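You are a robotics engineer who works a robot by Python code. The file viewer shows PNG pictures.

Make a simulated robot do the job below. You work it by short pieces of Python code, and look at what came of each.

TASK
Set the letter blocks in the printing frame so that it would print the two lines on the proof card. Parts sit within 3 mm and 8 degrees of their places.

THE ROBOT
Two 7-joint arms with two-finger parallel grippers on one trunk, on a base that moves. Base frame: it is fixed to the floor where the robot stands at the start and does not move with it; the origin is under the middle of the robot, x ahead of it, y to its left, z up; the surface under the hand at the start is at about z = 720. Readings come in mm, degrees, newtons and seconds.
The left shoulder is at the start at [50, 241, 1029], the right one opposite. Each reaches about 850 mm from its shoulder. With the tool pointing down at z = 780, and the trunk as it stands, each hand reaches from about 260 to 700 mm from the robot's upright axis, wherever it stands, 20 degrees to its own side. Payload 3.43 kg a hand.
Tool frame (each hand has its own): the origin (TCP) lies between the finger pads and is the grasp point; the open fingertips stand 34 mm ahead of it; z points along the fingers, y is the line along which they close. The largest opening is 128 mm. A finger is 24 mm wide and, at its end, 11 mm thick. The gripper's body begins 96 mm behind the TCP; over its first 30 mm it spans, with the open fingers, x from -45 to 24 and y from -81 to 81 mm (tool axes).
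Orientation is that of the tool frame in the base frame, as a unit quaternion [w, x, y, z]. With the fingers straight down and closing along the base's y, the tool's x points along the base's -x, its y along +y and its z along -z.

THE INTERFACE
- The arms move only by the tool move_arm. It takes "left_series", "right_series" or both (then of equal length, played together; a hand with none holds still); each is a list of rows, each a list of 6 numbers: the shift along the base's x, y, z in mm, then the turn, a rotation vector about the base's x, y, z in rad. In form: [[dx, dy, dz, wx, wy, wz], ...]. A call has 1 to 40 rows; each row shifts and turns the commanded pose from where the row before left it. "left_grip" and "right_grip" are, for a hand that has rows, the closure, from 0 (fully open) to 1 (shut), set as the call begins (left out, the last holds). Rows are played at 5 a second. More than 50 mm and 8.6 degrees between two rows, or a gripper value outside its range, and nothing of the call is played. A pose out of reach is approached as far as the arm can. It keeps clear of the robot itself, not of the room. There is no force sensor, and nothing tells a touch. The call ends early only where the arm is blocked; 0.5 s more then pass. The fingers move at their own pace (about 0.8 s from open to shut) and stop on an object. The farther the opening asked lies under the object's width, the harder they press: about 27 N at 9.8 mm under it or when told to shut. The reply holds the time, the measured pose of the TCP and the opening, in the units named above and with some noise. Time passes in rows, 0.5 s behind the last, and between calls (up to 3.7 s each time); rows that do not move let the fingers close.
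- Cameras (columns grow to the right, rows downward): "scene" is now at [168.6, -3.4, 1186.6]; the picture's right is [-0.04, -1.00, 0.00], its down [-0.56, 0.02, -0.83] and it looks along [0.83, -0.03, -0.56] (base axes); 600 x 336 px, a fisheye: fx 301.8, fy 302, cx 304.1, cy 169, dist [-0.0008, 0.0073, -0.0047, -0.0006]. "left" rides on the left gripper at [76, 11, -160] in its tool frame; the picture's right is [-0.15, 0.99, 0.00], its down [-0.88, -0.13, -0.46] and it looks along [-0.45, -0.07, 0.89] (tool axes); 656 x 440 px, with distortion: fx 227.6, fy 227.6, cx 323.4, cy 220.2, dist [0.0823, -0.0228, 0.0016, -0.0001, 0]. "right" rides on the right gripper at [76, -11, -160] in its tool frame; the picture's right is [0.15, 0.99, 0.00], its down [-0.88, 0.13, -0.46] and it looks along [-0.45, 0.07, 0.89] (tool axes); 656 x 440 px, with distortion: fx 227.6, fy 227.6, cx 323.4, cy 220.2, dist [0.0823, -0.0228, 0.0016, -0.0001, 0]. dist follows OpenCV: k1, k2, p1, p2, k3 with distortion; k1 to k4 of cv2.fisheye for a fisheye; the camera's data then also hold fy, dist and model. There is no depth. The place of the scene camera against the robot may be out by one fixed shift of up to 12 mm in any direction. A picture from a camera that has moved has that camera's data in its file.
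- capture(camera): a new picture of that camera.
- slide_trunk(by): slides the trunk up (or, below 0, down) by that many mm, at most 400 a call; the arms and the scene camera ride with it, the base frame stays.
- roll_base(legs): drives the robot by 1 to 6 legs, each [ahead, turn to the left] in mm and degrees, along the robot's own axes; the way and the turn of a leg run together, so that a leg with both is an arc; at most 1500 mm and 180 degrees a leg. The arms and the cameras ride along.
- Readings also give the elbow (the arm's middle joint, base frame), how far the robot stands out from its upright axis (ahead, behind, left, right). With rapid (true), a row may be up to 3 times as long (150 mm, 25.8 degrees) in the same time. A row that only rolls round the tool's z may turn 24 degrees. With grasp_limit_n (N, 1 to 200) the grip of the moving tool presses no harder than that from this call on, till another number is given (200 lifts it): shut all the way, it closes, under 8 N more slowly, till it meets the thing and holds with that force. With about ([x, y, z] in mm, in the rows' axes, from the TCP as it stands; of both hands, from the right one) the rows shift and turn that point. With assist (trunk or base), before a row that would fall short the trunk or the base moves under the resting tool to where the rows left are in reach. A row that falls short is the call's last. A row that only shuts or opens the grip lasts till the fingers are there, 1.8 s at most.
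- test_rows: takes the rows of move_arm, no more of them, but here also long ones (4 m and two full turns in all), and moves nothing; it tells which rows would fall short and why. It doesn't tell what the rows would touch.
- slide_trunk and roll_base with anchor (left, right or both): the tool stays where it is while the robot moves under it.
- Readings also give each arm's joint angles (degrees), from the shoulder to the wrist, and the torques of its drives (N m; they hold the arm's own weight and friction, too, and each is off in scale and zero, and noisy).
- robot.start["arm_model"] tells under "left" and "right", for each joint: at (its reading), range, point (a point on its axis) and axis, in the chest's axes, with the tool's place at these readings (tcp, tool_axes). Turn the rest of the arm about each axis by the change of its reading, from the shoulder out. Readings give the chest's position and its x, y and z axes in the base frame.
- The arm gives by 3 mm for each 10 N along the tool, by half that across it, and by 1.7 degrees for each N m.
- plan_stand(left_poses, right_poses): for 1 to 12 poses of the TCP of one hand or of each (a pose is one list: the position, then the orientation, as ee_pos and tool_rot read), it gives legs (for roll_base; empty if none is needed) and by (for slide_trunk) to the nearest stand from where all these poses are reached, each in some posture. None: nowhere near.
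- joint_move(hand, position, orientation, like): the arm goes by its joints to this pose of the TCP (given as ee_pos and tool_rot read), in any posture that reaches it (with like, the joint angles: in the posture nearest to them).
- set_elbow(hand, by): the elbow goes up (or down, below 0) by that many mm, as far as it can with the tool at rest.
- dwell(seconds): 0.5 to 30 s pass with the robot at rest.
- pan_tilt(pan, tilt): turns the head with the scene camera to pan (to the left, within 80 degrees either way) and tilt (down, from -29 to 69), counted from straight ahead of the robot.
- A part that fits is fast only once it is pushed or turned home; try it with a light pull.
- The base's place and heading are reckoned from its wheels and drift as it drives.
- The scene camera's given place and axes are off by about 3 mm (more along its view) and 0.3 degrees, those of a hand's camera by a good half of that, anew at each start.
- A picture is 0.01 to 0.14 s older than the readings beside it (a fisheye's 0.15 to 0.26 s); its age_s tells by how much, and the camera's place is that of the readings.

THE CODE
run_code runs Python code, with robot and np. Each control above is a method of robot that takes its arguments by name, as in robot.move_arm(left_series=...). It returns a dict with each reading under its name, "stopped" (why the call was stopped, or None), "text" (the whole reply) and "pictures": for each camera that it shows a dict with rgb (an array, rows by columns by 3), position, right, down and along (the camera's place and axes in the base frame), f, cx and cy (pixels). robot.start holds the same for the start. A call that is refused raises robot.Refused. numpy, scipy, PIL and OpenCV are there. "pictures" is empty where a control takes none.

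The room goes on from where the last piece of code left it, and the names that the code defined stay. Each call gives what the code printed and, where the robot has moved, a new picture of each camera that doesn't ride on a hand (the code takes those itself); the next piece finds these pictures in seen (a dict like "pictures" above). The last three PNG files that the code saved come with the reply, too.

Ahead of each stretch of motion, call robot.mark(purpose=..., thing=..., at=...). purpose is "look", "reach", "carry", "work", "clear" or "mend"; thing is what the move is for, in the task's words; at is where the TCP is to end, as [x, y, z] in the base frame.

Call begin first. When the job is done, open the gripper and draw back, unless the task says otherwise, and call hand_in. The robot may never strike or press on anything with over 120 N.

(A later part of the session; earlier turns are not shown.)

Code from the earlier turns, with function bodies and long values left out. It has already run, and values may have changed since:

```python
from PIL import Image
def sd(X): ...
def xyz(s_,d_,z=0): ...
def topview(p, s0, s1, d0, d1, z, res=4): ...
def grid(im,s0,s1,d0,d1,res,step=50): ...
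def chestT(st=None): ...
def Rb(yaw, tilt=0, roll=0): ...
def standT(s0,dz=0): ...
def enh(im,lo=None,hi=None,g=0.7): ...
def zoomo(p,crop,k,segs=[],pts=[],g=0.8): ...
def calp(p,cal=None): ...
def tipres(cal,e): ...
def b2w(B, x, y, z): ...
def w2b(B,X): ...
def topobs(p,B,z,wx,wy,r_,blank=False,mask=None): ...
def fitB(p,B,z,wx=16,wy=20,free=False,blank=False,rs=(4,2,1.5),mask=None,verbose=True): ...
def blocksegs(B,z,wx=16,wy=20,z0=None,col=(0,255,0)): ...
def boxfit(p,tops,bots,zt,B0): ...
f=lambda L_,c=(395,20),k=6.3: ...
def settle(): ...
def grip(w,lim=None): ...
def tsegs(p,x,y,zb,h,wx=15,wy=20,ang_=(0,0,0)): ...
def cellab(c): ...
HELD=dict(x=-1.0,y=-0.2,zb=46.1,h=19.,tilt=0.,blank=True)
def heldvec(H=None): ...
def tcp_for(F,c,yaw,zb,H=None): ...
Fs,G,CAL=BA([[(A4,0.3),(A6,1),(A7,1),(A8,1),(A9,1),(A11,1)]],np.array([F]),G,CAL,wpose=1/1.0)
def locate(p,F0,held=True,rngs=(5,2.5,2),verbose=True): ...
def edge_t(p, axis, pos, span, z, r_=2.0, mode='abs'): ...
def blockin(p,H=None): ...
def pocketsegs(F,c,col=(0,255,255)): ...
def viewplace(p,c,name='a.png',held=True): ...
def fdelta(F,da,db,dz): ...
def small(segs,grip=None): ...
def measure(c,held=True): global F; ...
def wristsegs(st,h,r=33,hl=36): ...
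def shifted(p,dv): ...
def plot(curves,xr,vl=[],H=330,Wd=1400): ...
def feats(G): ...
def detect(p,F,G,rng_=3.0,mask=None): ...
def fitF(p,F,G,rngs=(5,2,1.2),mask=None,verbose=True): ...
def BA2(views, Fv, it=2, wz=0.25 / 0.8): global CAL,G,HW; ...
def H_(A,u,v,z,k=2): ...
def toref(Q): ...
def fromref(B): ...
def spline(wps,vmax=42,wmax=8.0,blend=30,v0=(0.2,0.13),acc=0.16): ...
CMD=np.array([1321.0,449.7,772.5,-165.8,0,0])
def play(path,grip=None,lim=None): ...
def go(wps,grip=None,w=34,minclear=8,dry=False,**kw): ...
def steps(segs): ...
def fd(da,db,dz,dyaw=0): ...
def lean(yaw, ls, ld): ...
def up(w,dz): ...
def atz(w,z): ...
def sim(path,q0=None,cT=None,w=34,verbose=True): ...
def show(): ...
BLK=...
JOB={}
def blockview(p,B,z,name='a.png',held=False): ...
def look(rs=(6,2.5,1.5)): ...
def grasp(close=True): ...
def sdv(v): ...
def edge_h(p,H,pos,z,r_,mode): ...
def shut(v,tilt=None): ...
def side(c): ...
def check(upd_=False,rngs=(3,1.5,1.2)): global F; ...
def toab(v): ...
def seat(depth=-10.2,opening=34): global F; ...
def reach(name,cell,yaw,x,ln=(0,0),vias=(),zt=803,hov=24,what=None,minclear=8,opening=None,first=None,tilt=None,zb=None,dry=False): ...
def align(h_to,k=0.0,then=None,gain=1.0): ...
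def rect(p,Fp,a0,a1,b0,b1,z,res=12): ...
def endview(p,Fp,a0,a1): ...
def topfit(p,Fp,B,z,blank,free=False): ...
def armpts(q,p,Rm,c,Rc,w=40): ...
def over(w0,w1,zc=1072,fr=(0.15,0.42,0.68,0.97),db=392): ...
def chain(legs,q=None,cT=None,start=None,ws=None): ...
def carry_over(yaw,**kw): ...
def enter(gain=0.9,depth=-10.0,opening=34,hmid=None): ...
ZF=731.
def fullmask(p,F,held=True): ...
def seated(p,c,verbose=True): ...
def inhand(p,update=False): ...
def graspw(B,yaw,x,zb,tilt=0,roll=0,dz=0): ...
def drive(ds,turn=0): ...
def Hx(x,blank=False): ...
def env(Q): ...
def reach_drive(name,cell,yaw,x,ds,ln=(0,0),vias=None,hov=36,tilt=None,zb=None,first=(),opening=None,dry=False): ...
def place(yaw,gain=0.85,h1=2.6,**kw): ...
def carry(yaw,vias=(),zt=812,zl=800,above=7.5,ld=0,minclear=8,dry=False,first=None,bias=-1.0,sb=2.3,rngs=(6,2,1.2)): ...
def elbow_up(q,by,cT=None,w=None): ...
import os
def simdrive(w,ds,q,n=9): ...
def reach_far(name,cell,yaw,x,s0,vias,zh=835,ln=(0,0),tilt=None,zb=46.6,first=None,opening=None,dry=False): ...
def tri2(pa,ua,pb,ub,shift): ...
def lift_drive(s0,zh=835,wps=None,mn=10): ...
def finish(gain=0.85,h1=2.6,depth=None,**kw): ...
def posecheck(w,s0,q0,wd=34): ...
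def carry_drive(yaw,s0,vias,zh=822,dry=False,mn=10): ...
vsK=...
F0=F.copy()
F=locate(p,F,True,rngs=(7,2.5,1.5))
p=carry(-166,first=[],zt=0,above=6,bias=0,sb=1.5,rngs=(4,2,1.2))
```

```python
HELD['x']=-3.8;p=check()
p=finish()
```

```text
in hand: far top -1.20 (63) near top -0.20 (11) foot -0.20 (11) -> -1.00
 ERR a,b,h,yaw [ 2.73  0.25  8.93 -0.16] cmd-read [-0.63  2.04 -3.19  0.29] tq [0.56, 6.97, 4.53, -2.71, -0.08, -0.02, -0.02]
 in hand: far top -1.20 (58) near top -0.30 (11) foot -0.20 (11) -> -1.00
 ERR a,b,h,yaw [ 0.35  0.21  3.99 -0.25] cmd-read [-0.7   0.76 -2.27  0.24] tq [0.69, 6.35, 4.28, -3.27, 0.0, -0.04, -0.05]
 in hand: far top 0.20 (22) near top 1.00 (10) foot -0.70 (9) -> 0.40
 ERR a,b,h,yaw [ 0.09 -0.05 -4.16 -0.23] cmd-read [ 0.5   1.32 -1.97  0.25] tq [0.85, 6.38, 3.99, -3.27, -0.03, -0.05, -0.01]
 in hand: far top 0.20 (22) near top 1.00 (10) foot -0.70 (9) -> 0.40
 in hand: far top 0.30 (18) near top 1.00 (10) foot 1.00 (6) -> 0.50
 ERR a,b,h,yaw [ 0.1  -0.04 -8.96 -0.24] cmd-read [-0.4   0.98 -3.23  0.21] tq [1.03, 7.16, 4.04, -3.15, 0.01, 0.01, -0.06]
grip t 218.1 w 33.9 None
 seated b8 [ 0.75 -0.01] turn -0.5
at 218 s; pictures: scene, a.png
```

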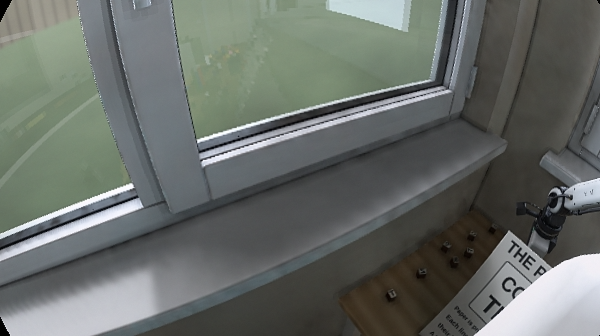

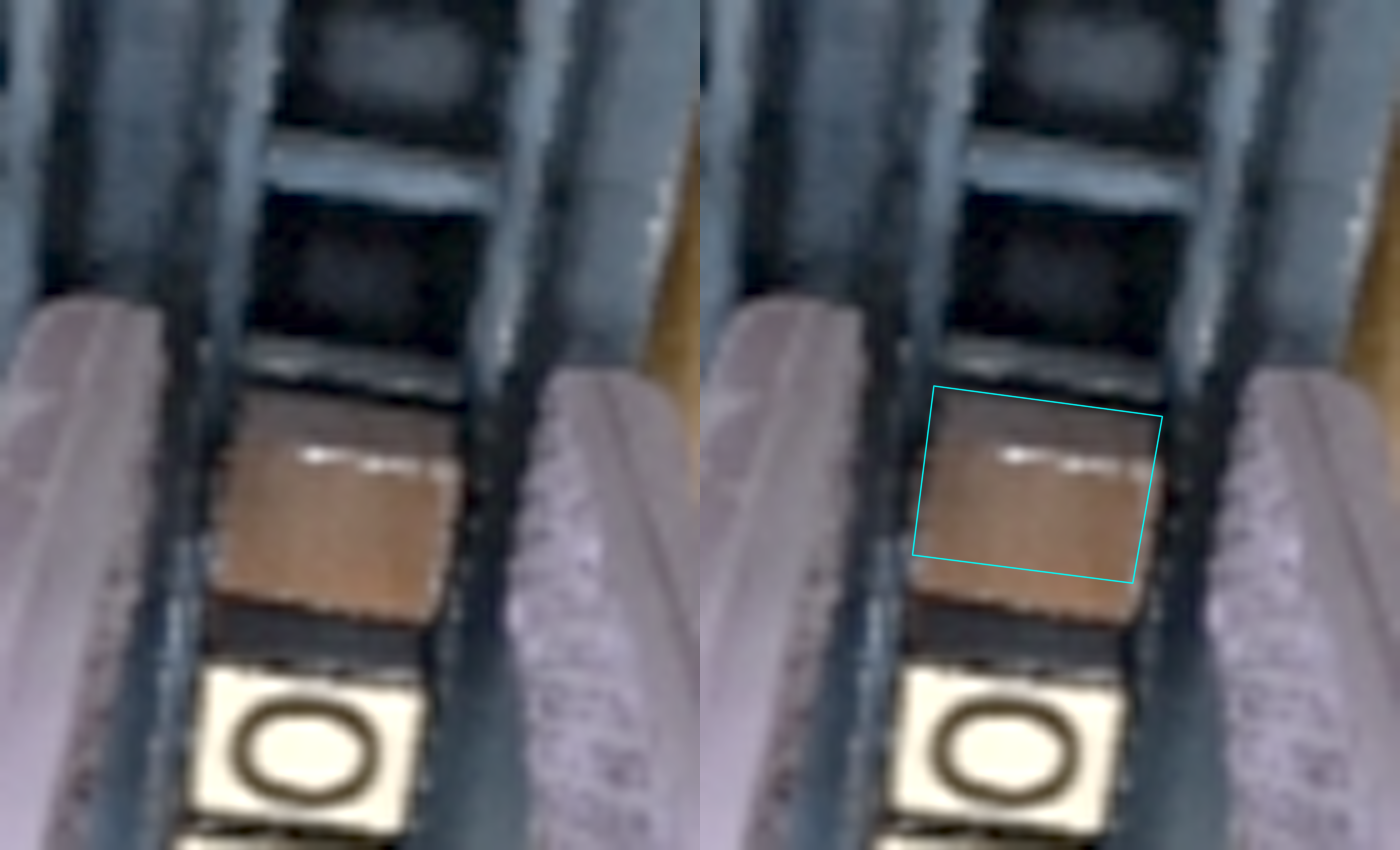

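```python
def plan(name,cell,yaw,x,pyaw,ln=(0,0),tilt=None,vias=(),vias2=(),zt=803,hov=24,q=None,start=None,ld=0,zl=800,first2=None):
    start=CMD.copy() if start is None else start
    B=fromref(BLK[name]);yaw=B[2]+180*round((yaw-B[2])/180);tl,rl=tilt or lean(yaw,*ln);g=graspw(B,yaw,x,46.6,tl,rl)
    hv=g.copy();hv[:3]+=sdv(-Rb(*g[3:])[:,2])*hov
    H=dict(x=x,y=0,zb=46.6,tilt=-tl);tg=tcp_for(F,cell,F[2]+180*round((pyaw-F[2])/180),G[0]+7,H);tg[5]=lean(tg[3],0,ld)[1]
    print(name,cell,'g',g.round(1),'tg',tg.round(1))
    return chain([[atz(start,zt)]+list(vias)+([atz(hv,zt)] if zt>hv[2]+3 else [])+[hv],[g],([atz(g,zl)] if first2 is None else list(first2))+list(vias2)+[atz(tg,812),tg],[up(tg,-16)]],q=q,start=start,ws=[34,34,20,20])
q,w=plan('T3','f6',-60,-3.5,-166)
q,w=plan('O4','f7',-252,-3.5,-166,ln=(-6,0),q=q,start=w)
q,w=plan('P','f8',-84,-3.5,-166,ln=(-10,0),q=q,start=w)
q,w=plan('T4','b9',-101,-3.5,-166,ln=(-8,0),q=q,start=w,vias=[[1500,380,812,-110,0,0],[1535,250,812,-100,0,0]],vias2=[[1535,250,812,-100,0,0],[1500,380,812,-110,0,0]])
q,w=plan('W','b10',-126,-3.5,-166,q=q,start=w)
```

```text
T3 f6 g [1516.2  391.4  767.6  -59.4    0.    -0. ] tg [1350.8  396.5  793.4 -165.8    0.    -0. ]
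 sim rows 18 ok True clear (25.6, 'sill', 'wrist', 18) end (25.6, 'sill', 'wrist') limit (29.8, 7, 18) q [  62.   89. -102.   72.  -76.   52. -142.] elb [1300.  285. 1208.]
 sim rows 3 ok True clear (25.0, 'sill', 'wrist', 3) end (25.0, 'sill', 'wrist') limit (28.1, 7, 3) q [  59.   86. -103.   69.  -73.   49. -144.] elb [1314.  283. 1198.]
 sim rows 19 ok True clear (22.1, 'card', 'hand', 8) end (64.9, 'card', 'hand') limit (28.1, 7, 0) q [  55.  109. -112.   87.  -69.   37.  -49.] elb [1208.  274. 1264.]
 sim rows 2 ok True clear (64.9, 'card', 'hand', 0) end (72.5, 'card', 'hand') limit (32.3, 3, 2) q [  56.  106. -115.   85.  -67.   35.  -50.] elb [1218.  277. 1255.]
O4 f7 g [1548.   458.3  767.6 -251.5    1.9    5.7] tg [1368.1  392.1  793.5 -165.8    1.9   -0. ]
 sim rows 16 ok True clear (15.9, 'sill', 'hand', 15) end (16.7, 'sill', 'wrist') limit (32.3, 3, 0) q [ 58.  80. -99.  48. -59.  52.  28.] elb [1338.  278. 1182.]
 sim rows 3 ok True clear (14.1, 'sill', 'wrist', 3) end (14.1, 'sill', 'wrist') limit (40.3, 4, 3) q [ 54.  76. -99.  42. -54.  51.  25.] elb [1353.  272. 1166.]
 sim rows 16 ok True clear (13.0, 'sill', 'hand', 5) end (61.7, 'card', 'hand') limit (35.6, 3, 16) q [  56.  108. -111.   88.  -68.   37.  -49.] elb [1210.  275. 1261.]
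 sim rows 2 ok True clear (61.7, 'card', 'hand', 0) end (69.2, 'card', 'hand') limit (32.6, 3, 2) q [  57.  106. -114.   85.  -66.   35.  -50.] elb [1220.  278. 1252.]
P f8 g [1569.5  350.3  767.1  -83.8   -1.1   -9.9] tg [1389.3  386.8  793.3 -165.8   -1.1   -0. ]
 sim rows 15 ok True clear (14.2, 'wall', 'hand', 14) end (14.2, 'wall', 'hand') limit (32.6, 3, 0) q [  60.   89.  -99.   81.  -80.   41. -110.] elb [1297.  285. 1209.]
 sim rows 3 ok True clear (10.0, 'wall', 'hand', 3) end (10.0, 'wall', 'hand') limit (46.0, 3, 3) q [  58.   86. -101.   77.  -78.   38. -111.] elb [1313.  283. 1198.]
 sim rows 16 ok True clear (10.0, 'wall', 'hand', 0) end (55.6, 'card', 'hand') limit (38.8, 3, 16) q [  57.  105. -108.   88.  -76.   42.  -40.] elb [1223.  279. 1253.]
 sim rows 2 ok True clear (55.6, 'card', 'hand', 0) end (62.9, 'card', 'hand') limit (36.3, 3, 2) q [  57.  103. -111.   86.  -74.   39.  -41.] elb [1233.  281. 1245.]
T4 b9 g [1554.3  120.3  767.4 -100.5    1.5   -7.9] tg [1398.   429.8  793.5 -165.8    1.5   -0. ]
 sim rows 18 ok True clear (13.4, 'card', 'hand', 13) end (17.9, 'sill', 'wrist') limit (23.4, 4, 17) q [  59.   83. -100.  120. -123.   52.  -31.] elb [1326.  281. 1192.]
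 sim rows 3 ok True clear (14.6, 'sill', 'wrist', 3) end (14.6, 'sill', 'wrist') limit (24.2, 4, 0) q [  57.   80. -101.  116. -125.   50.  -30.] elb [1339.  278. 1181.]
 sim rows 18 ok True clear (12.1, 'sill', 'wrist', 4) end (52.6, 'sill', 'wrist') limit (25.0, 4, 2) q [  59.  102. -111.   75.  -63.   43.  -55.] elb [1238.  282. 1240.]
 sim rows 2 ok True clear (52.6, 'sill', 'wrist', 0) end (52.6, 'sill', 'wrist') limit (33.4, 3, 2) q [  59.   99. -114.   73.  -60.   40.  -56.] elb [1249.  284. 1233.]
W b10 g [1527.8  330.8  767.6 -125.7    0.    -0. ] tg [1418.   424.7  793.4 -165.8    0.    -0. ]
 sim rows 10 ok True clear (1.8, 'sill', 'hand', 10) end (1.9, 'sill', 'hand') limit (33.4, 3, 0) q [ 61.  90. -99.  86. -87.  52. -60.] elb [1294.  285. 1211.]
 sim rows 3 ok True clear (1.9, 'sill', 'hand', 0) end (20.7, 'sill', 'wrist') limit (46.3, 3, 3) q [  59.   87. -101.   83.  -85.   48.  -61.] elb [1307.  284. 1202.]
 sim rows 10 ok True clear (4.2, 'sill', 'hand', 3) end (57.8, 'sill', 'hand') limit (39.5, 3, 10) q [  58.   99. -108.   75.  -67.   45.  -49.] elb [1250.  284. 1235.]
 sim rows 2 ok True clear (57.8, 'sill', 'hand', 0) end (59.7, 'sill', 'wrist') limit (37.0, 3, 2) q [  58.   97. -110.   73.  -65.   43.  -51.] elb [1260.  285. 1227.]
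at 218 s; pictures: none, as the robot has not moved
```

```python
p=reach('T3','f6',-60,-3.5,zb=46.6)
Image.fromarray(p['rgb']).resize((1312,880),Image.BICUBIC).save('b.png');pT3=p
```

```text
sim rows 18 ok True clear (25.6, 'sill', 'wrist', 18) end (25.6, 'sill', 'wrist') limit (29.8, 7, 18) q [  62.   89. -102.   72.  -76.   52. -142.] elb [1300.  285. 1208.]
 t 222.0 at [1514.7  388.1  794.5  -59.6   -0.2   -0.3] w 33.9 q [56.0, 89.5, -95.4, 73.9, -77.4, 52.0, -141.1] elb [1297.  284. 1208.] chest [1235. -267. 1224.] clear 28.9 ('sill', 'wrist')
block [1515.43  392.79  -60.45   15.01   19.46] n 20 res 0.17
 block vs hand [-3.43 -2.15] yaw -0.9 cmd-read [ 0.66  2.64 -1.92  0.11]
at 222 s; pictures: scene, a.png, b.png
```

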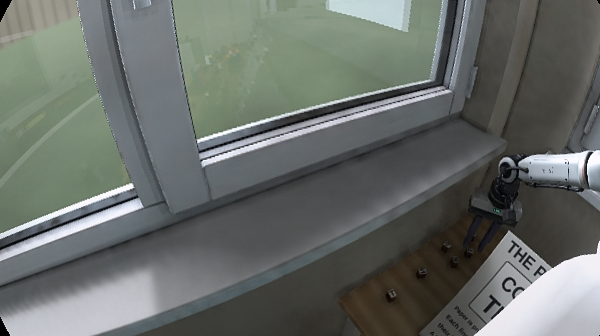

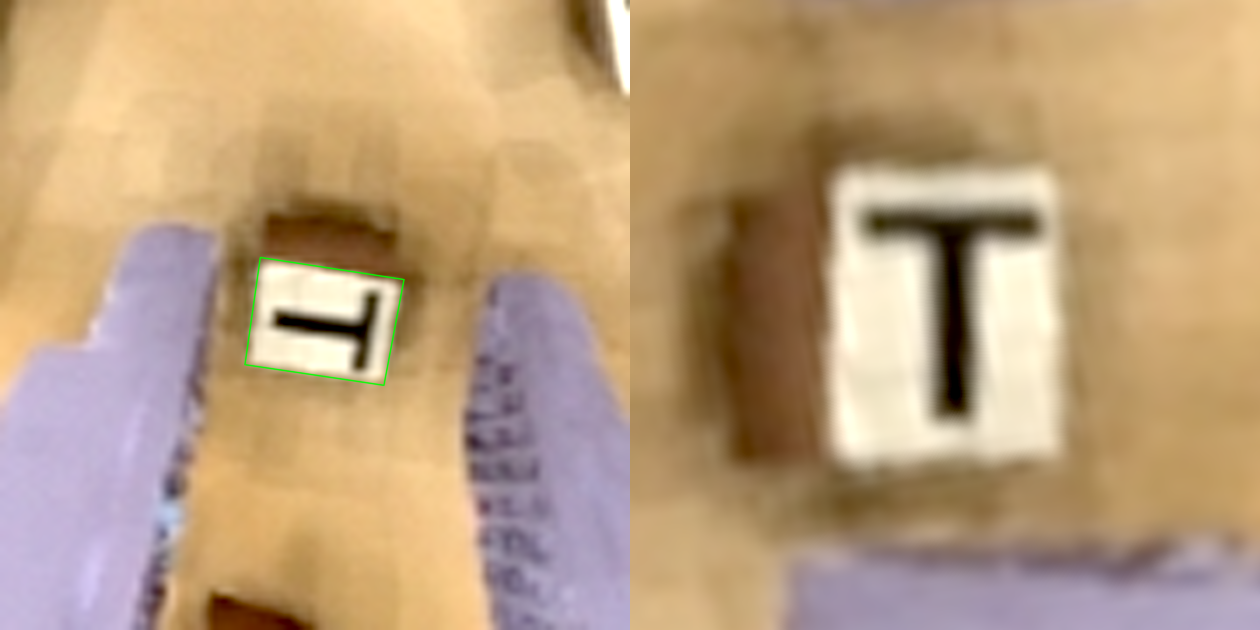

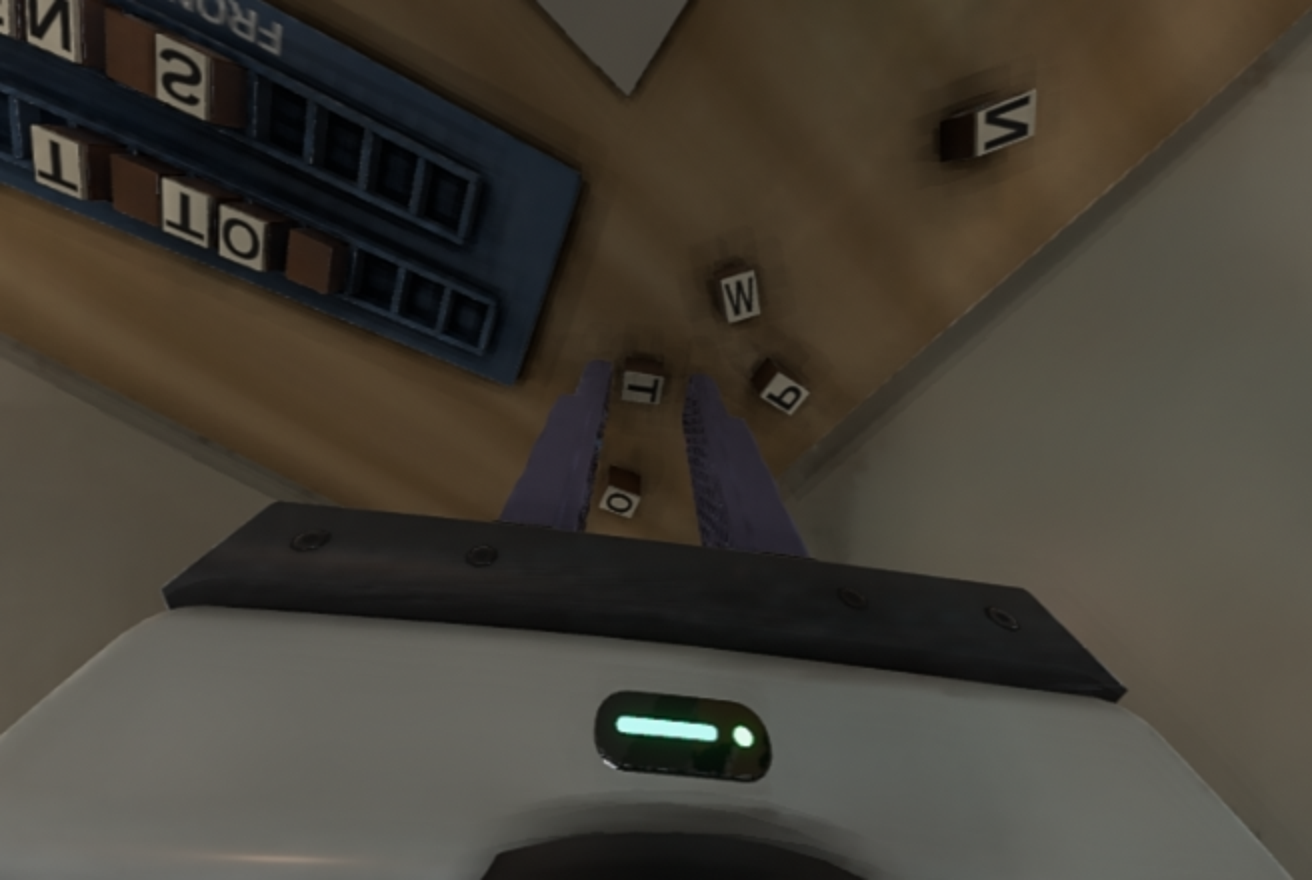

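```python
ims=[];NEW={}
for nm in ['W','P','O4','N2']:
    B=fromref(BLK[nm]);x=fitB(pT3,B,745,15,20,rs=(6,3,2));print(nm,x[:3]-B);NEW[nm]=x[:3];blockview(pT3,x,745,'t.png');ims.append(np.array(Image.open('t.png'))[::2,::2])
os.remove('t.png')
Image.fromarray(np.vstack([np.hstack(ims[:2]),np.hstack(ims[2:])])).resize((1890,945),Image.BICUBIC).save('b.png')
Image.fromarray(grid(enh(topview(pT3,1380,1700,150,600,721,2.5).astype(np.float32)),1380,1700,150,600,2.5,50)).save('c.png')
ok=grasp()
```

```text
block [1523.06  332.18 -125.95   14.85   19.71] n 20 res 0.2
W [-2.66 -1.48 -0.2 ]
block [1572.04  351.82  -83.01   14.93   19.92] n 20 res 0.12
P [-2.97 -1.92  0.84]
block [1547.59  453.62  -75.49   15.28   19.82] n 20 res 0.21
O4 [-2.37 -1.34 -3.95]
block [1556.25  229.16  -32.5    14.93   19.59] n 20 res 0.19
N2 [-2.22 -1.56  0.24]
 sim rows 4 ok True clear (25.7, 'sill', 'wrist', 0) end (27.3, 'sill', 'wrist') limit (29.3, 7, 4) q [  54.   86.  -97.   69.  -74.   49. -143.] elb [1311.  283. 1197.]
 t 223.2 at [1513.   388.5  770.1  -60.4   -0.2   -0.3] w 33.9 q [53.4, 86.7, -96.9, 70.7, -74.8, 48.4, -141.9] elb [1312.  281. 1200.] chest [1235. -267. 1224.] clear 29.9 ('sill', 'wrist')
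block [1515.61  394.81  -60.75   15.03   19.75] n 20 res 0.14
 foot in tool [-4.34  0.   48.07]
grip t 224.6 w 19.4 None
 in hand: far top 0.60 (10) near top 0.90 (20) foot -0.50 (2) -> 0.75
 held {'x': np.float64(-3.5934920117100444), 'y': 0.0, 'zb': 48.07491521376893, 'h': 24.0, 'tilt': 0.16456193637189537, 'blank': False}
at 225 s; pictures: scene, b.png, c.png, a.png
```

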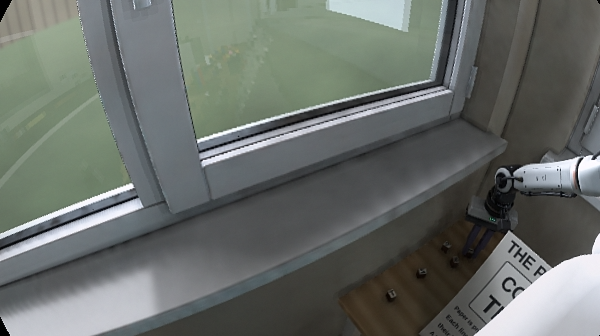

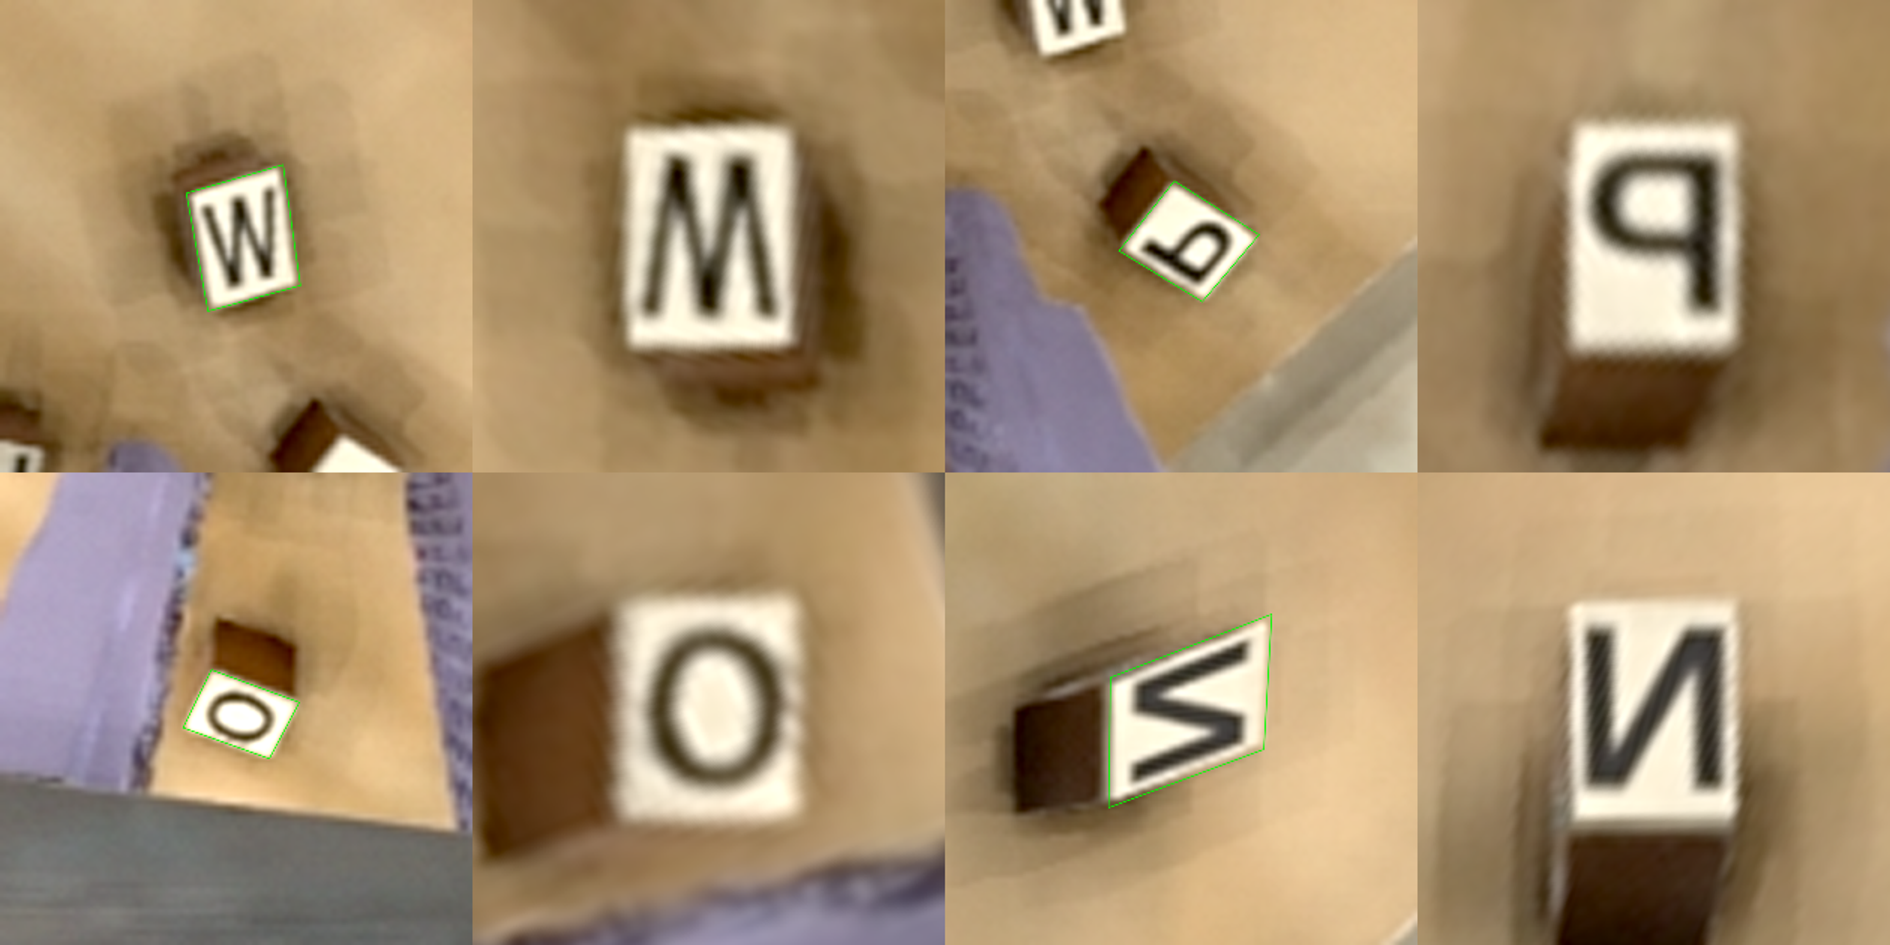

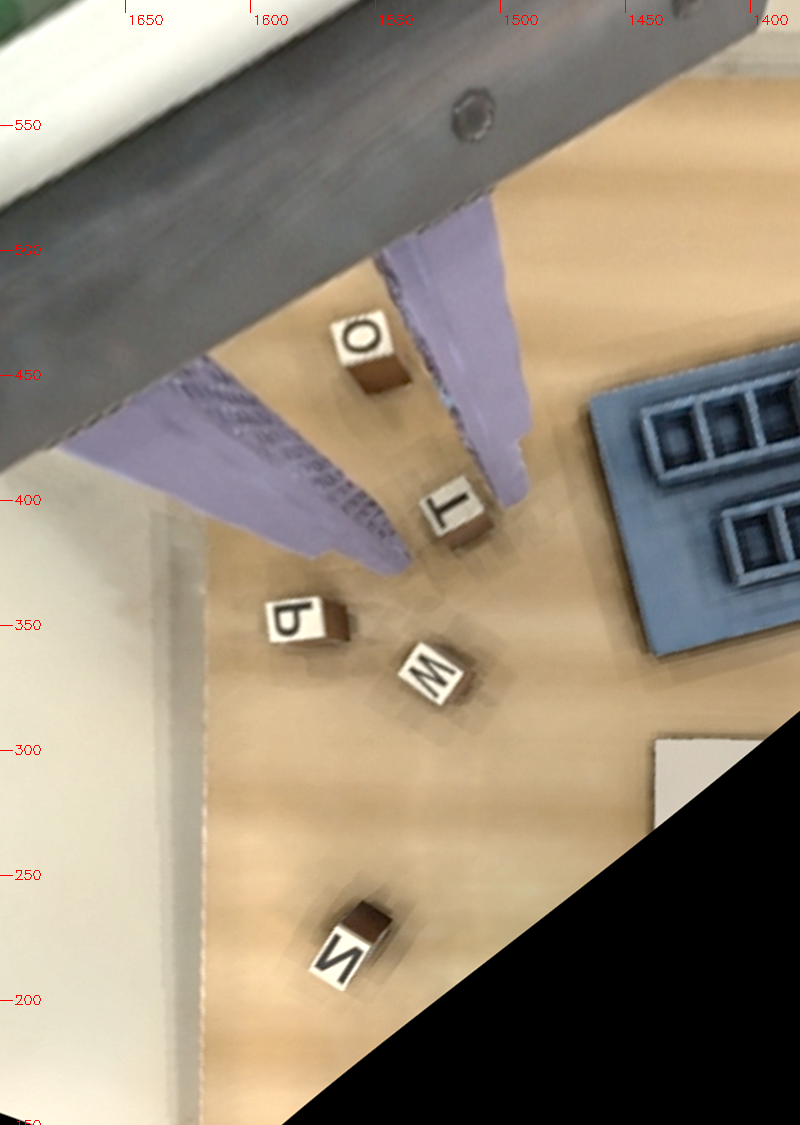

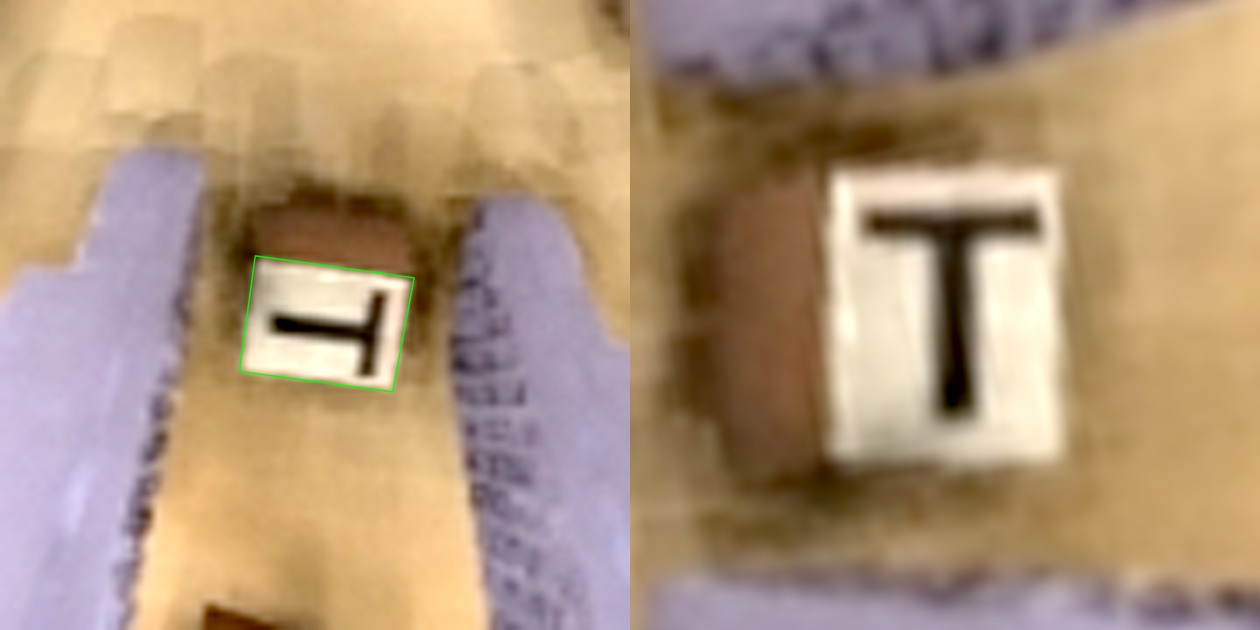

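```python
BLK['W']=(1523.0,335.5,54.0);BLK['O4']=(1547.5,457.4,-74.5);BLK['P']=(1572.5,356,-83.4)
p=carry(-166,above=6,sb=1.8,bias=0)
```

```text
sim rows 19 ok True clear (21.7, 'card', 'hand', 8) end (64.2, 'card', 'hand') limit (29.3, 7, 0) q [  48.  108. -107.   87.  -65.   35.  -50.] elb [1219.  275. 1270.]
 t 228.9 at [1354.7  395.   795.9 -165.8   -0.3   -0.5] w 19.4 q [45.8, 107.9, -105.3, 88.4, -66.2, 34.6, -48.6] elb [1220.  278. 1277.] chest [1235. -267. 1224.] clear 61.4 ('card', 'hand')
frame [1324.73  423.44   14.17] dz,tilts [-1.05  0.04  0.02] (3dof [1324.75  423.64   14.21] ) n [20 26] res 0.07
 in hand: far top -1.50 (10) near top 0.20 (14) foot -0.30 (16) -> -0.22
 ERR a,b,h,yaw [ 1.41  0.45  6.99 -0.12] cmd-read [-0.62  0.23 -2.03  0.13] tq [-0.21, 7.6, 3.92, -2.42, -0.1, -0.04, -0.02]
at 229 s; pictures: scene, a.png
```

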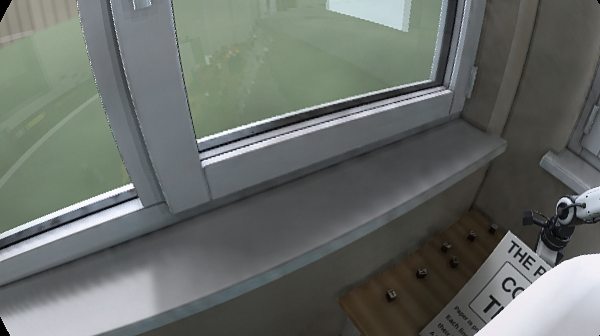

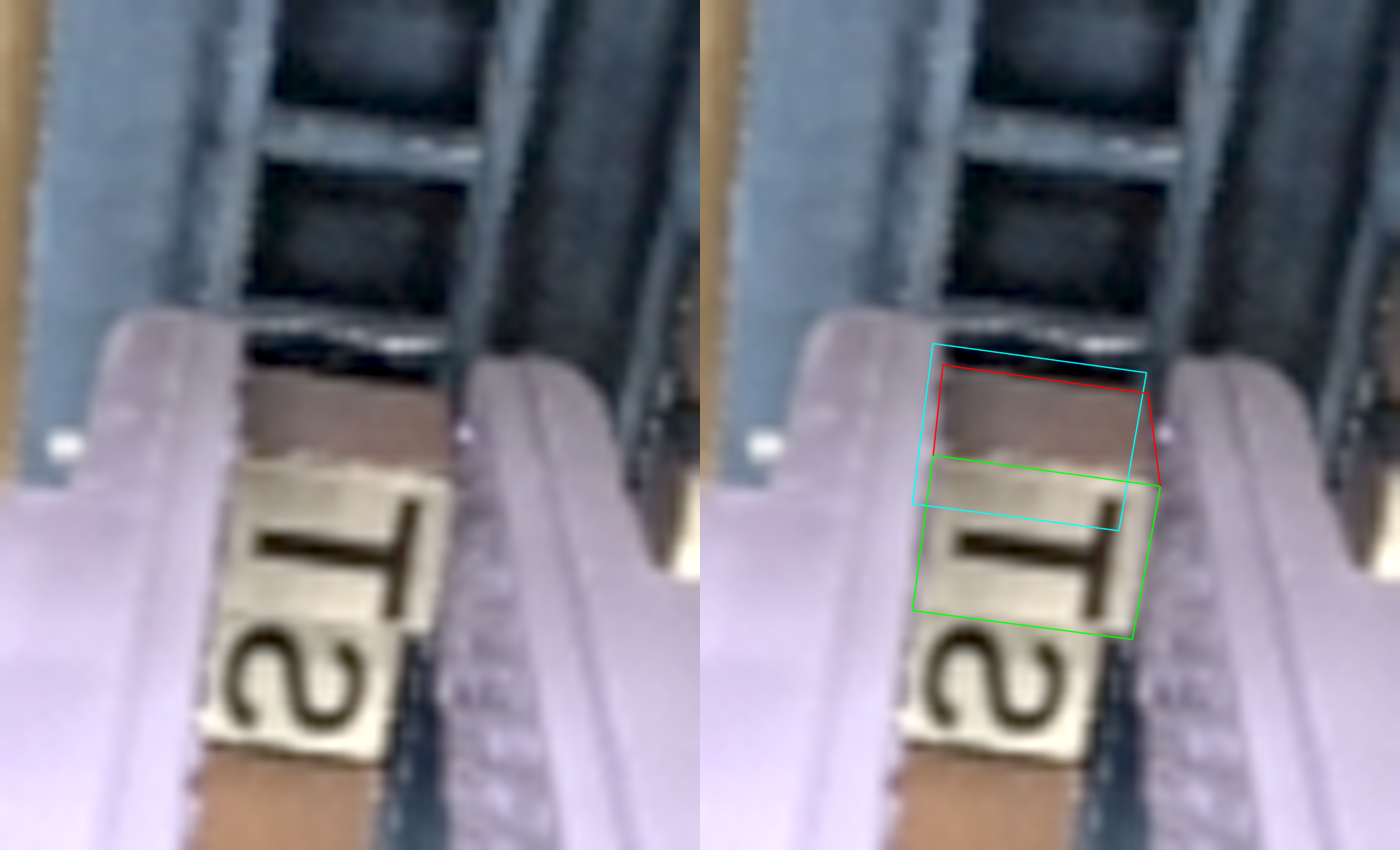

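```python
HELD['x']+=0.2;p=check();p=finish()
```

```text
in hand: far top -1.50 (10) near top 0.20 (13) foot -0.30 (16) -> 0.00
 ERR a,b,h,yaw [ 1.62  0.46  6.99 -0.11] cmd-read [-0.62  0.23 -2.03  0.13] tq [-0.21, 7.6, 3.92, -2.42, -0.1, -0.04, -0.02]
 in hand: far top -0.20 (12) near top 0.10 (14) foot -0.30 (15) -> -0.05
 ERR a,b,h,yaw [ 0.42 -0.1   5.11 -0.08] cmd-read [ 0.29 -0.21 -3.29  0.05] tq [-0.21, 7.49, 3.84, -2.82, -0.11, -0.01, -0.01]
 in hand: far top -0.10 (26) near top -0.30 (7) foot -0.30 (11) -> 0.10
 ERR a,b,h,yaw [-0.27  0.13 -4.37 -0.08] cmd-read [ 0.47 -0.11 -2.35  0.1 ] tq [0.08, 7.72, 3.92, -2.52, -0.12, -0.05, -0.02]
 in hand: far top -0.10 (26) near top -0.30 (7) foot -0.30 (11) -> 0.10
 in hand: far top -0.10 (28) near top -0.50 (8) foot 0.60 (12) -> 0.10
 ERR a,b,h,yaw [ 0.36  0.77 -9.31 -0.1 ] cmd-read [ 1.17  0.26 -1.89  0.12] tq [0.11, 7.65, 4.14, -2.59, -0.07, -0.05, -0.01]
grip t 232.2 w 34.3 None
 seated f6 [0.61 0.41] turn -0.3
at 232 s; pictures: scene, a.png
```

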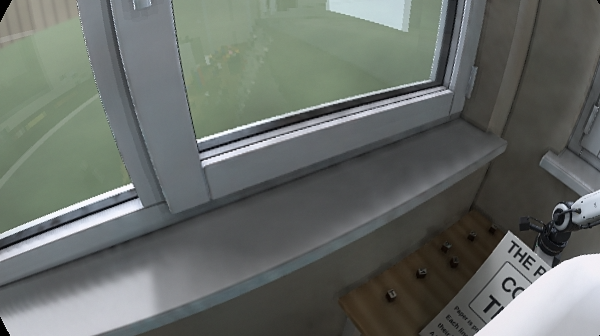

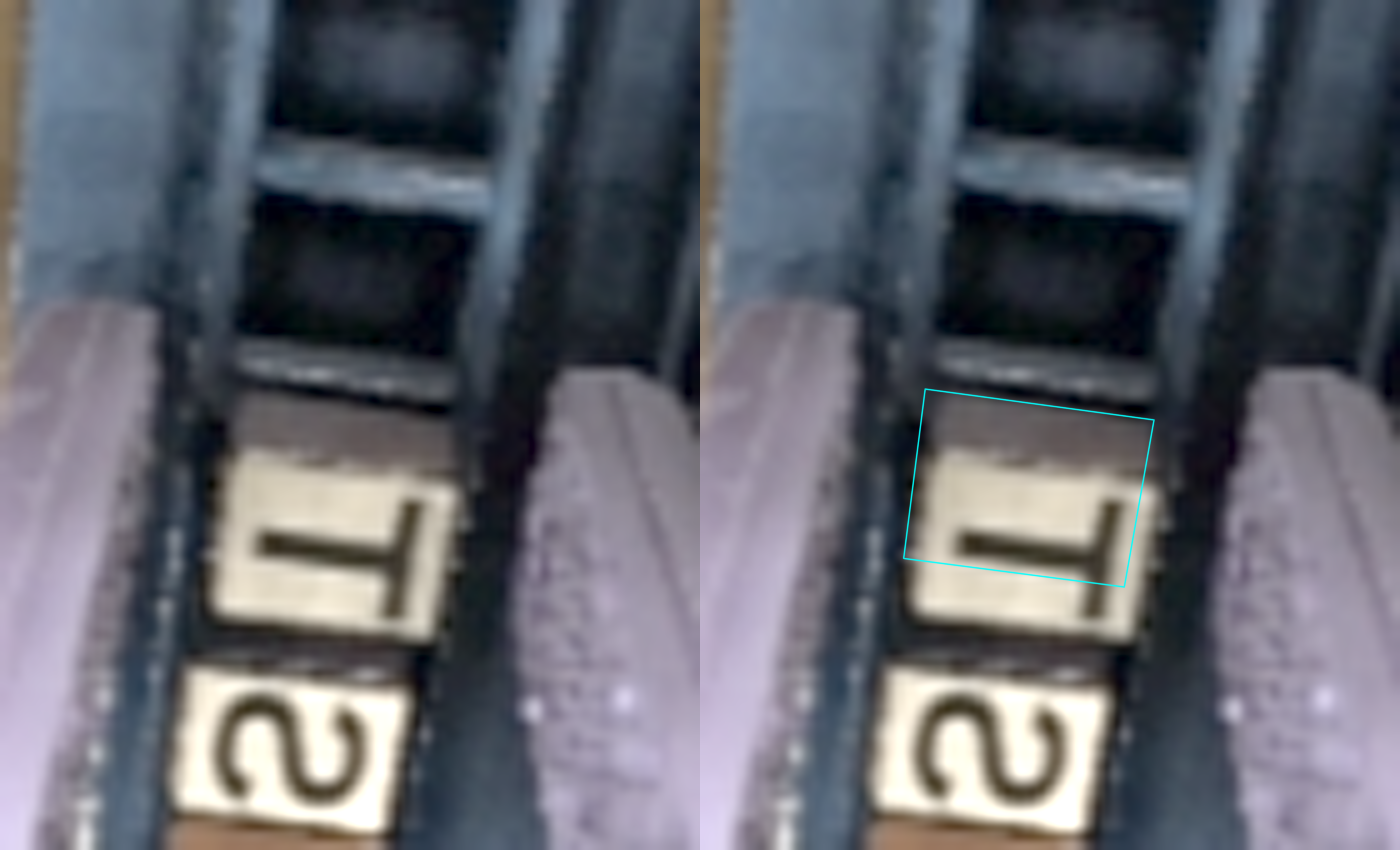

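```python
for yw in (-74,-254):
    for ls in (-6,-8):
        q,w=plan('O4','f7',yw,-3.5,-166,ln=(ls,0))
```

```text
O4 f7 g [1544.   450.5  767.3  -74.2   -1.6   -5.8] tg [1369.2  390.4  793.3 -165.8   -1.6   -0. ]
 sim rows 17 ok True clear (19.2, 'sill', 'wrist', 17) end (19.2, 'sill', 'wrist') limit (25.3, 7, 17) q [  55.   82.  -95.   52.  -61.   51. -147.] elb [1328.  280. 1187.]
 sim rows 3 ok True clear (16.4, 'sill', 'wrist', 3) end (16.4, 'sill', 'wrist') limit (22.2, 7, 3) q [  52.   78.  -96.   47.  -57.   50. -150.] elb [1343.  275. 1171.]
 sim rows 17 ok True clear (16.4, 'sill', 'wrist', 0) end (59.7, 'card', 'hand') limit (22.2, 7, 0) q [  48.  106. -105.   88.  -71.   38.  -43.] elb [1226.  278. 1265.]
 sim rows 2 ok True clear (59.7, 'card', 'hand', 0) end (67.1, 'card', 'hand') limit (40.1, 3, 2) q [  48.  104. -107.   86.  -70.   36.  -44.] elb [1235.  280. 1256.]
O4 f7 g [1543.   450.5  767.2  -74.2   -2.2   -7.7] tg [1369.6  390.3  793.2 -165.8   -2.2   -0. ]
 sim rows 17 ok True clear (29.1, 'sill', 'hand', 14) end (29.3, 'sill', 'wrist') limit (23.7, 7, 17) q [  55.   84.  -97.   54.  -59.   49. -148.] elb [1322.  281. 1191.]
 sim rows 3 ok True clear (25.7, 'sill', 'wrist', 3) end (25.7, 'sill', 'wrist') limit (20.5, 7, 3) q [  51.   80.  -97.   49.  -54.   47. -152.] elb [1337.  277. 1175.]
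 sim rows 17 ok True clear (25.7, 'sill', 'wrist', 0) end (59.4, 'card', 'hand') limit (20.5, 7, 0) q [  49.  106. -105.   88.  -72.   39.  -42.] elb [1226.  278. 1264.]
 sim rows 2 ok True clear (59.4, 'card', 'hand', 0) end (66.7, 'card', 'hand') limit (40.3, 3, 2) q [  49.  103. -107.   86.  -71.   36.  -43.] elb [1236.  280. 1255.]
O4 f7 g [1545.9  457.2  767.5 -254.2    1.6    5.8] tg [1366.6  391.1  793.5 -165.8    1.6   -0. ]
 sim rows 16 ok True clear (17.2, 'sill', 'wrist', 16) end (17.2, 'sill', 'wrist') limit (38.3, 3, 0) q [ 50.  81. -89.  49. -62.  53.  32.] elb [1332.  278. 1180.]
 sim rows 3 ok True clear (14.5, 'sill', 'wrist', 3) end (14.5, 'sill', 'wrist') limit (41.2, 4, 3) q [ 47.  77. -89.  43. -58.  52.  29.] elb [1346.  273. 1163.]
 sim rows 16 ok True clear (14.5, 'sill', 'wrist', 0) end (61.5, 'card', 'hand') limit (37.8, 2, 14) q [  47.  107. -106.   88.  -64.   34.  -50.] elb [1222.  276. 1270.]
 sim rows 2 ok True clear (61.5, 'card', 'hand', 0) end (69.1, 'card', 'hand') limit (38.8, 3, 2) q [  47.  105. -108.   86.  -62.   32.  -51.] elb [1231.  279. 1260.]
O4 f7 g [1544.9  457.2  767.4 -254.2    2.2    7.7] tg [1366.2  391.2  793.5 -165.8    2.2   -0. ]
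 sim rows 16 ok True clear (17.3, 'sill', 'hand', 11) end (22.9, 'sill', 'hand') limit (38.3, 3, 0) q [ 50.  82. -91.  51. -59.  50.  30.] elb [1325.  280. 1185.]
 sim rows 3 ok True clear (22.9, 'sill', 'hand', 0) end (23.8, 'sill', 'wrist') limit (43.2, 4, 3) q [ 47.  78. -91.  45. -55.  49.  27.] elb [1340.  275. 1167.]
 sim rows 16 ok True clear (21.2, 'sill', 'hand', 5) end (61.8, 'card', 'hand') limit (37.6, 2, 14) q [  48.  107. -106.   88.  -63.   34.  -51.] elb [1220.  276. 1270.]
 sim rows 2 ok True clear (61.8, 'card', 'hand', 0) end (69.4, 'card', 'hand') limit (37.9, 3, 2) q [  48.  105. -109.   86.  -61.   32.  -53.] elb [1229.  279. 1260.]
at 232 s; pictures: none, as the robot has not moved
```

```python
p=reach('O4','f7',-74,-3.5,ln=(-6.5,0),zb=46.0)
Image.fromarray(enh(p['f32'])).resize((1312,880),Image.BICUBIC).save('b.png');pO4=p
```

```text
sim rows 17 ok True clear (21.6, 'sill', 'wrist', 17) end (21.6, 'sill', 'wrist') limit (24.9, 7, 17) q [  55.   83.  -96.   52.  -61.   51. -147.] elb [1327.  280. 1187.]
 t 236.1 at [1540.9  450.3  793.5  -74.1   -1.9   -6.5] w 34.3 q [53.5, 82.8, -93.9, 53.0, -61.4, 50.7, -146.5] elb [1325.  280. 1191.] chest [1234. -266. 1225.] clear 23.0 ('sill', 'wrist')
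block [1547.58  455.01  -75.63   15.04   19.66] n 20 res 0.19
 block vs hand [-4.78  4.64] yaw -1.6 cmd-read [-0.72 -1.2  -2.17 -0.15]
at 236 s; pictures: scene, a.png, b.png
```

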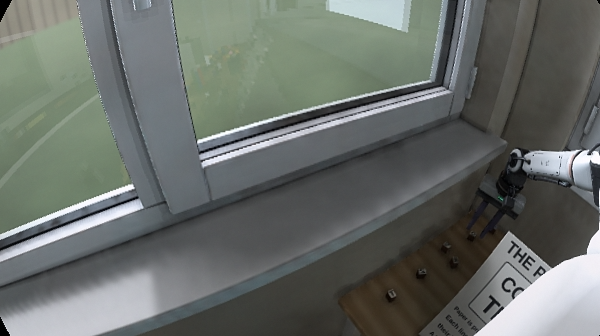

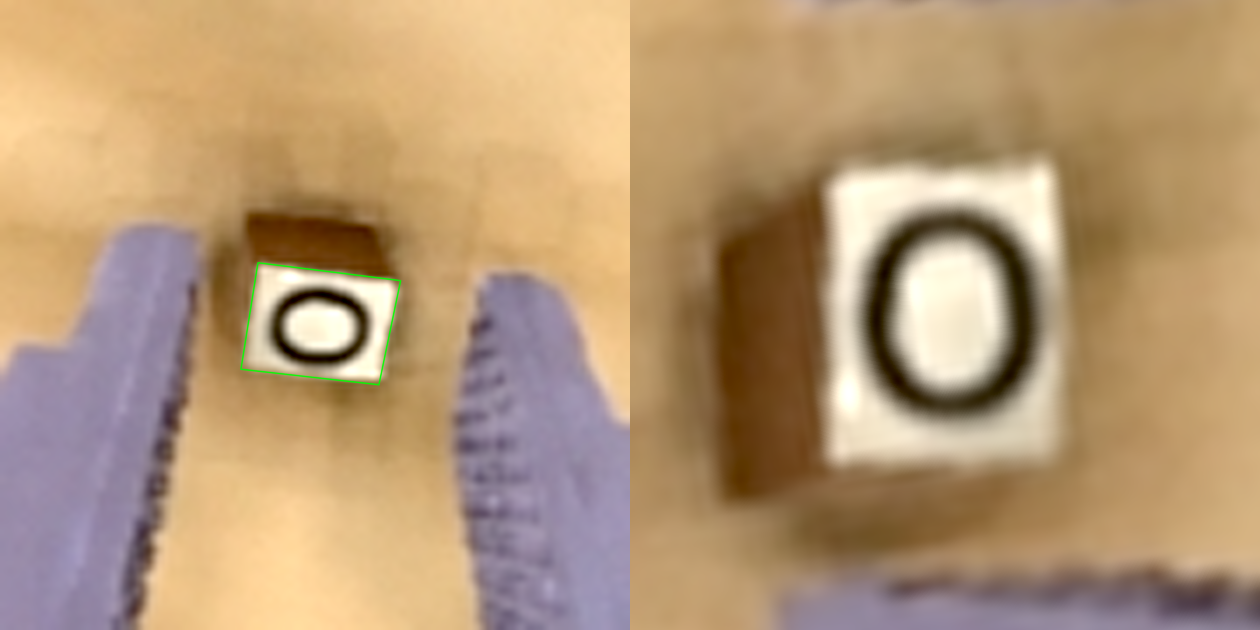

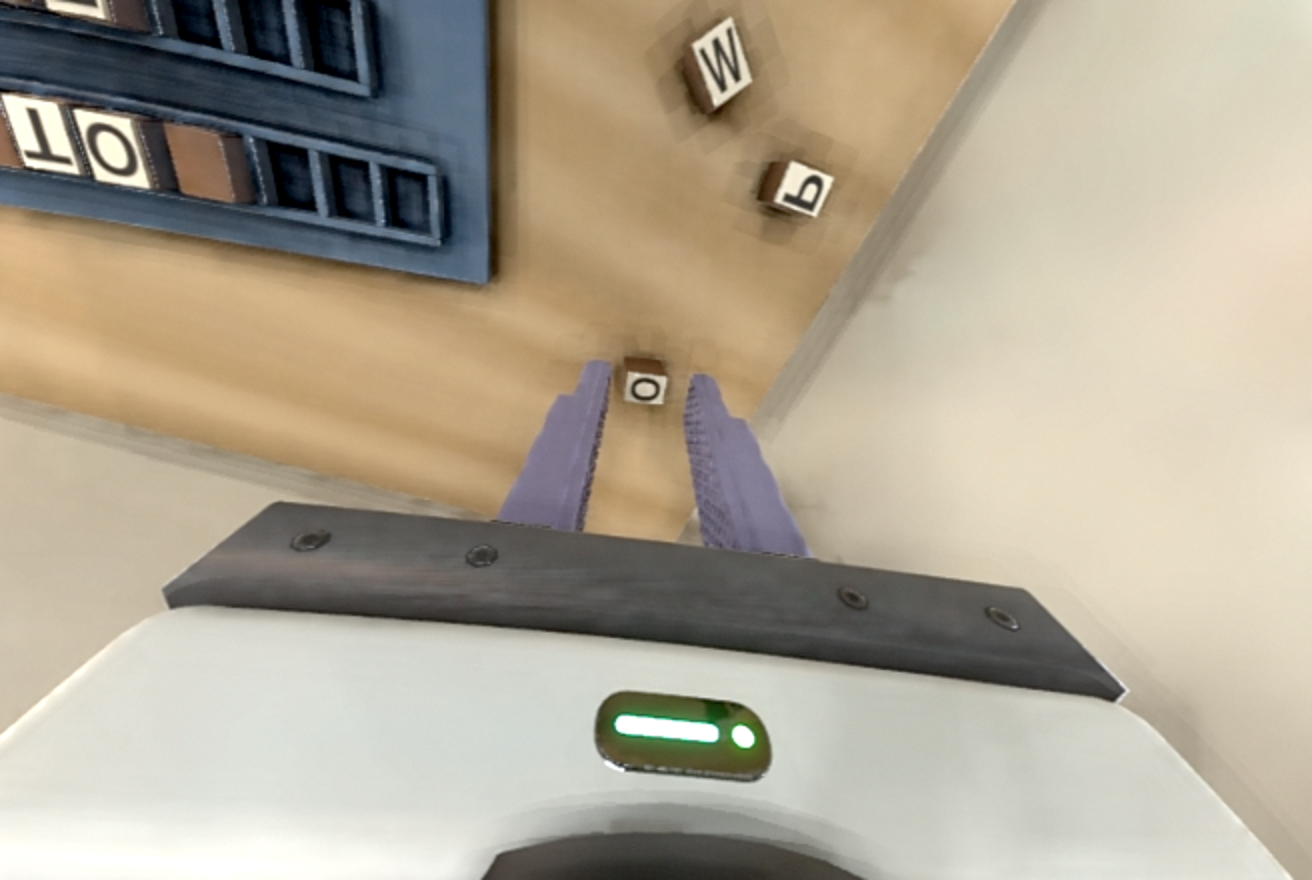

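```python
ok=grasp()
if ok:
    p=settle();q_=calp(p);H=HELD
    sg=tsegs(p,H['x'],H['y'],H['zb'],H['h'],ang_=(0,H['tilt'],0))
    Image.fromarray(np.hstack([zoomo(q_,(290,150,360,235),10,[],g=.65),zoomo(q_,(290,150,360,235),10,sg,g=.65)])).save('b.png');print(p['cur'],JOB['pg']['cur'])
```

```text
sim rows 4 ok True clear (19.4, 'sill', 'wrist', 4) end (19.4, 'sill', 'wrist') limit (23.4, 7, 4) q [  50.   78.  -95.   47.  -57.   49. -149.] elb [1340.  276. 1171.]
 t 237.2 at [1544.1  450.1  770.5  -75.6   -1.8   -6.6] w 34.3 q [50.3, 79.1, -94.2, 48.3, -57.6, 48.7, -147.9] elb [1340.  275. 1176.] chest [1235. -266. 1225.] clear 19.8 ('sill', 'wrist')
block [1548.27  455.45  -74.72   15.07   19.57] n 20 res 0.19
 foot in tool [-2.34 -2.56 48.86]
grip t 238.6 w 20.2 None
 in hand: far top -0.30 (12) near top 0.00 (28) foot -1.80 (1) -> -0.15
 held {'x': np.float64(-2.4853382751965087), 'y': 0.0, 'zb': 48.858982158337064, 'h': 24.0, 'tilt': 1.8184259576020718, 'blank': False}
[1544.27  452.48  769.77  -75.55   -1.84   -6.61] [1544.33  452.46  769.73  -75.55   -1.82   -6.6 ]
at 239 s; pictures: scene, a.png, b.png
```

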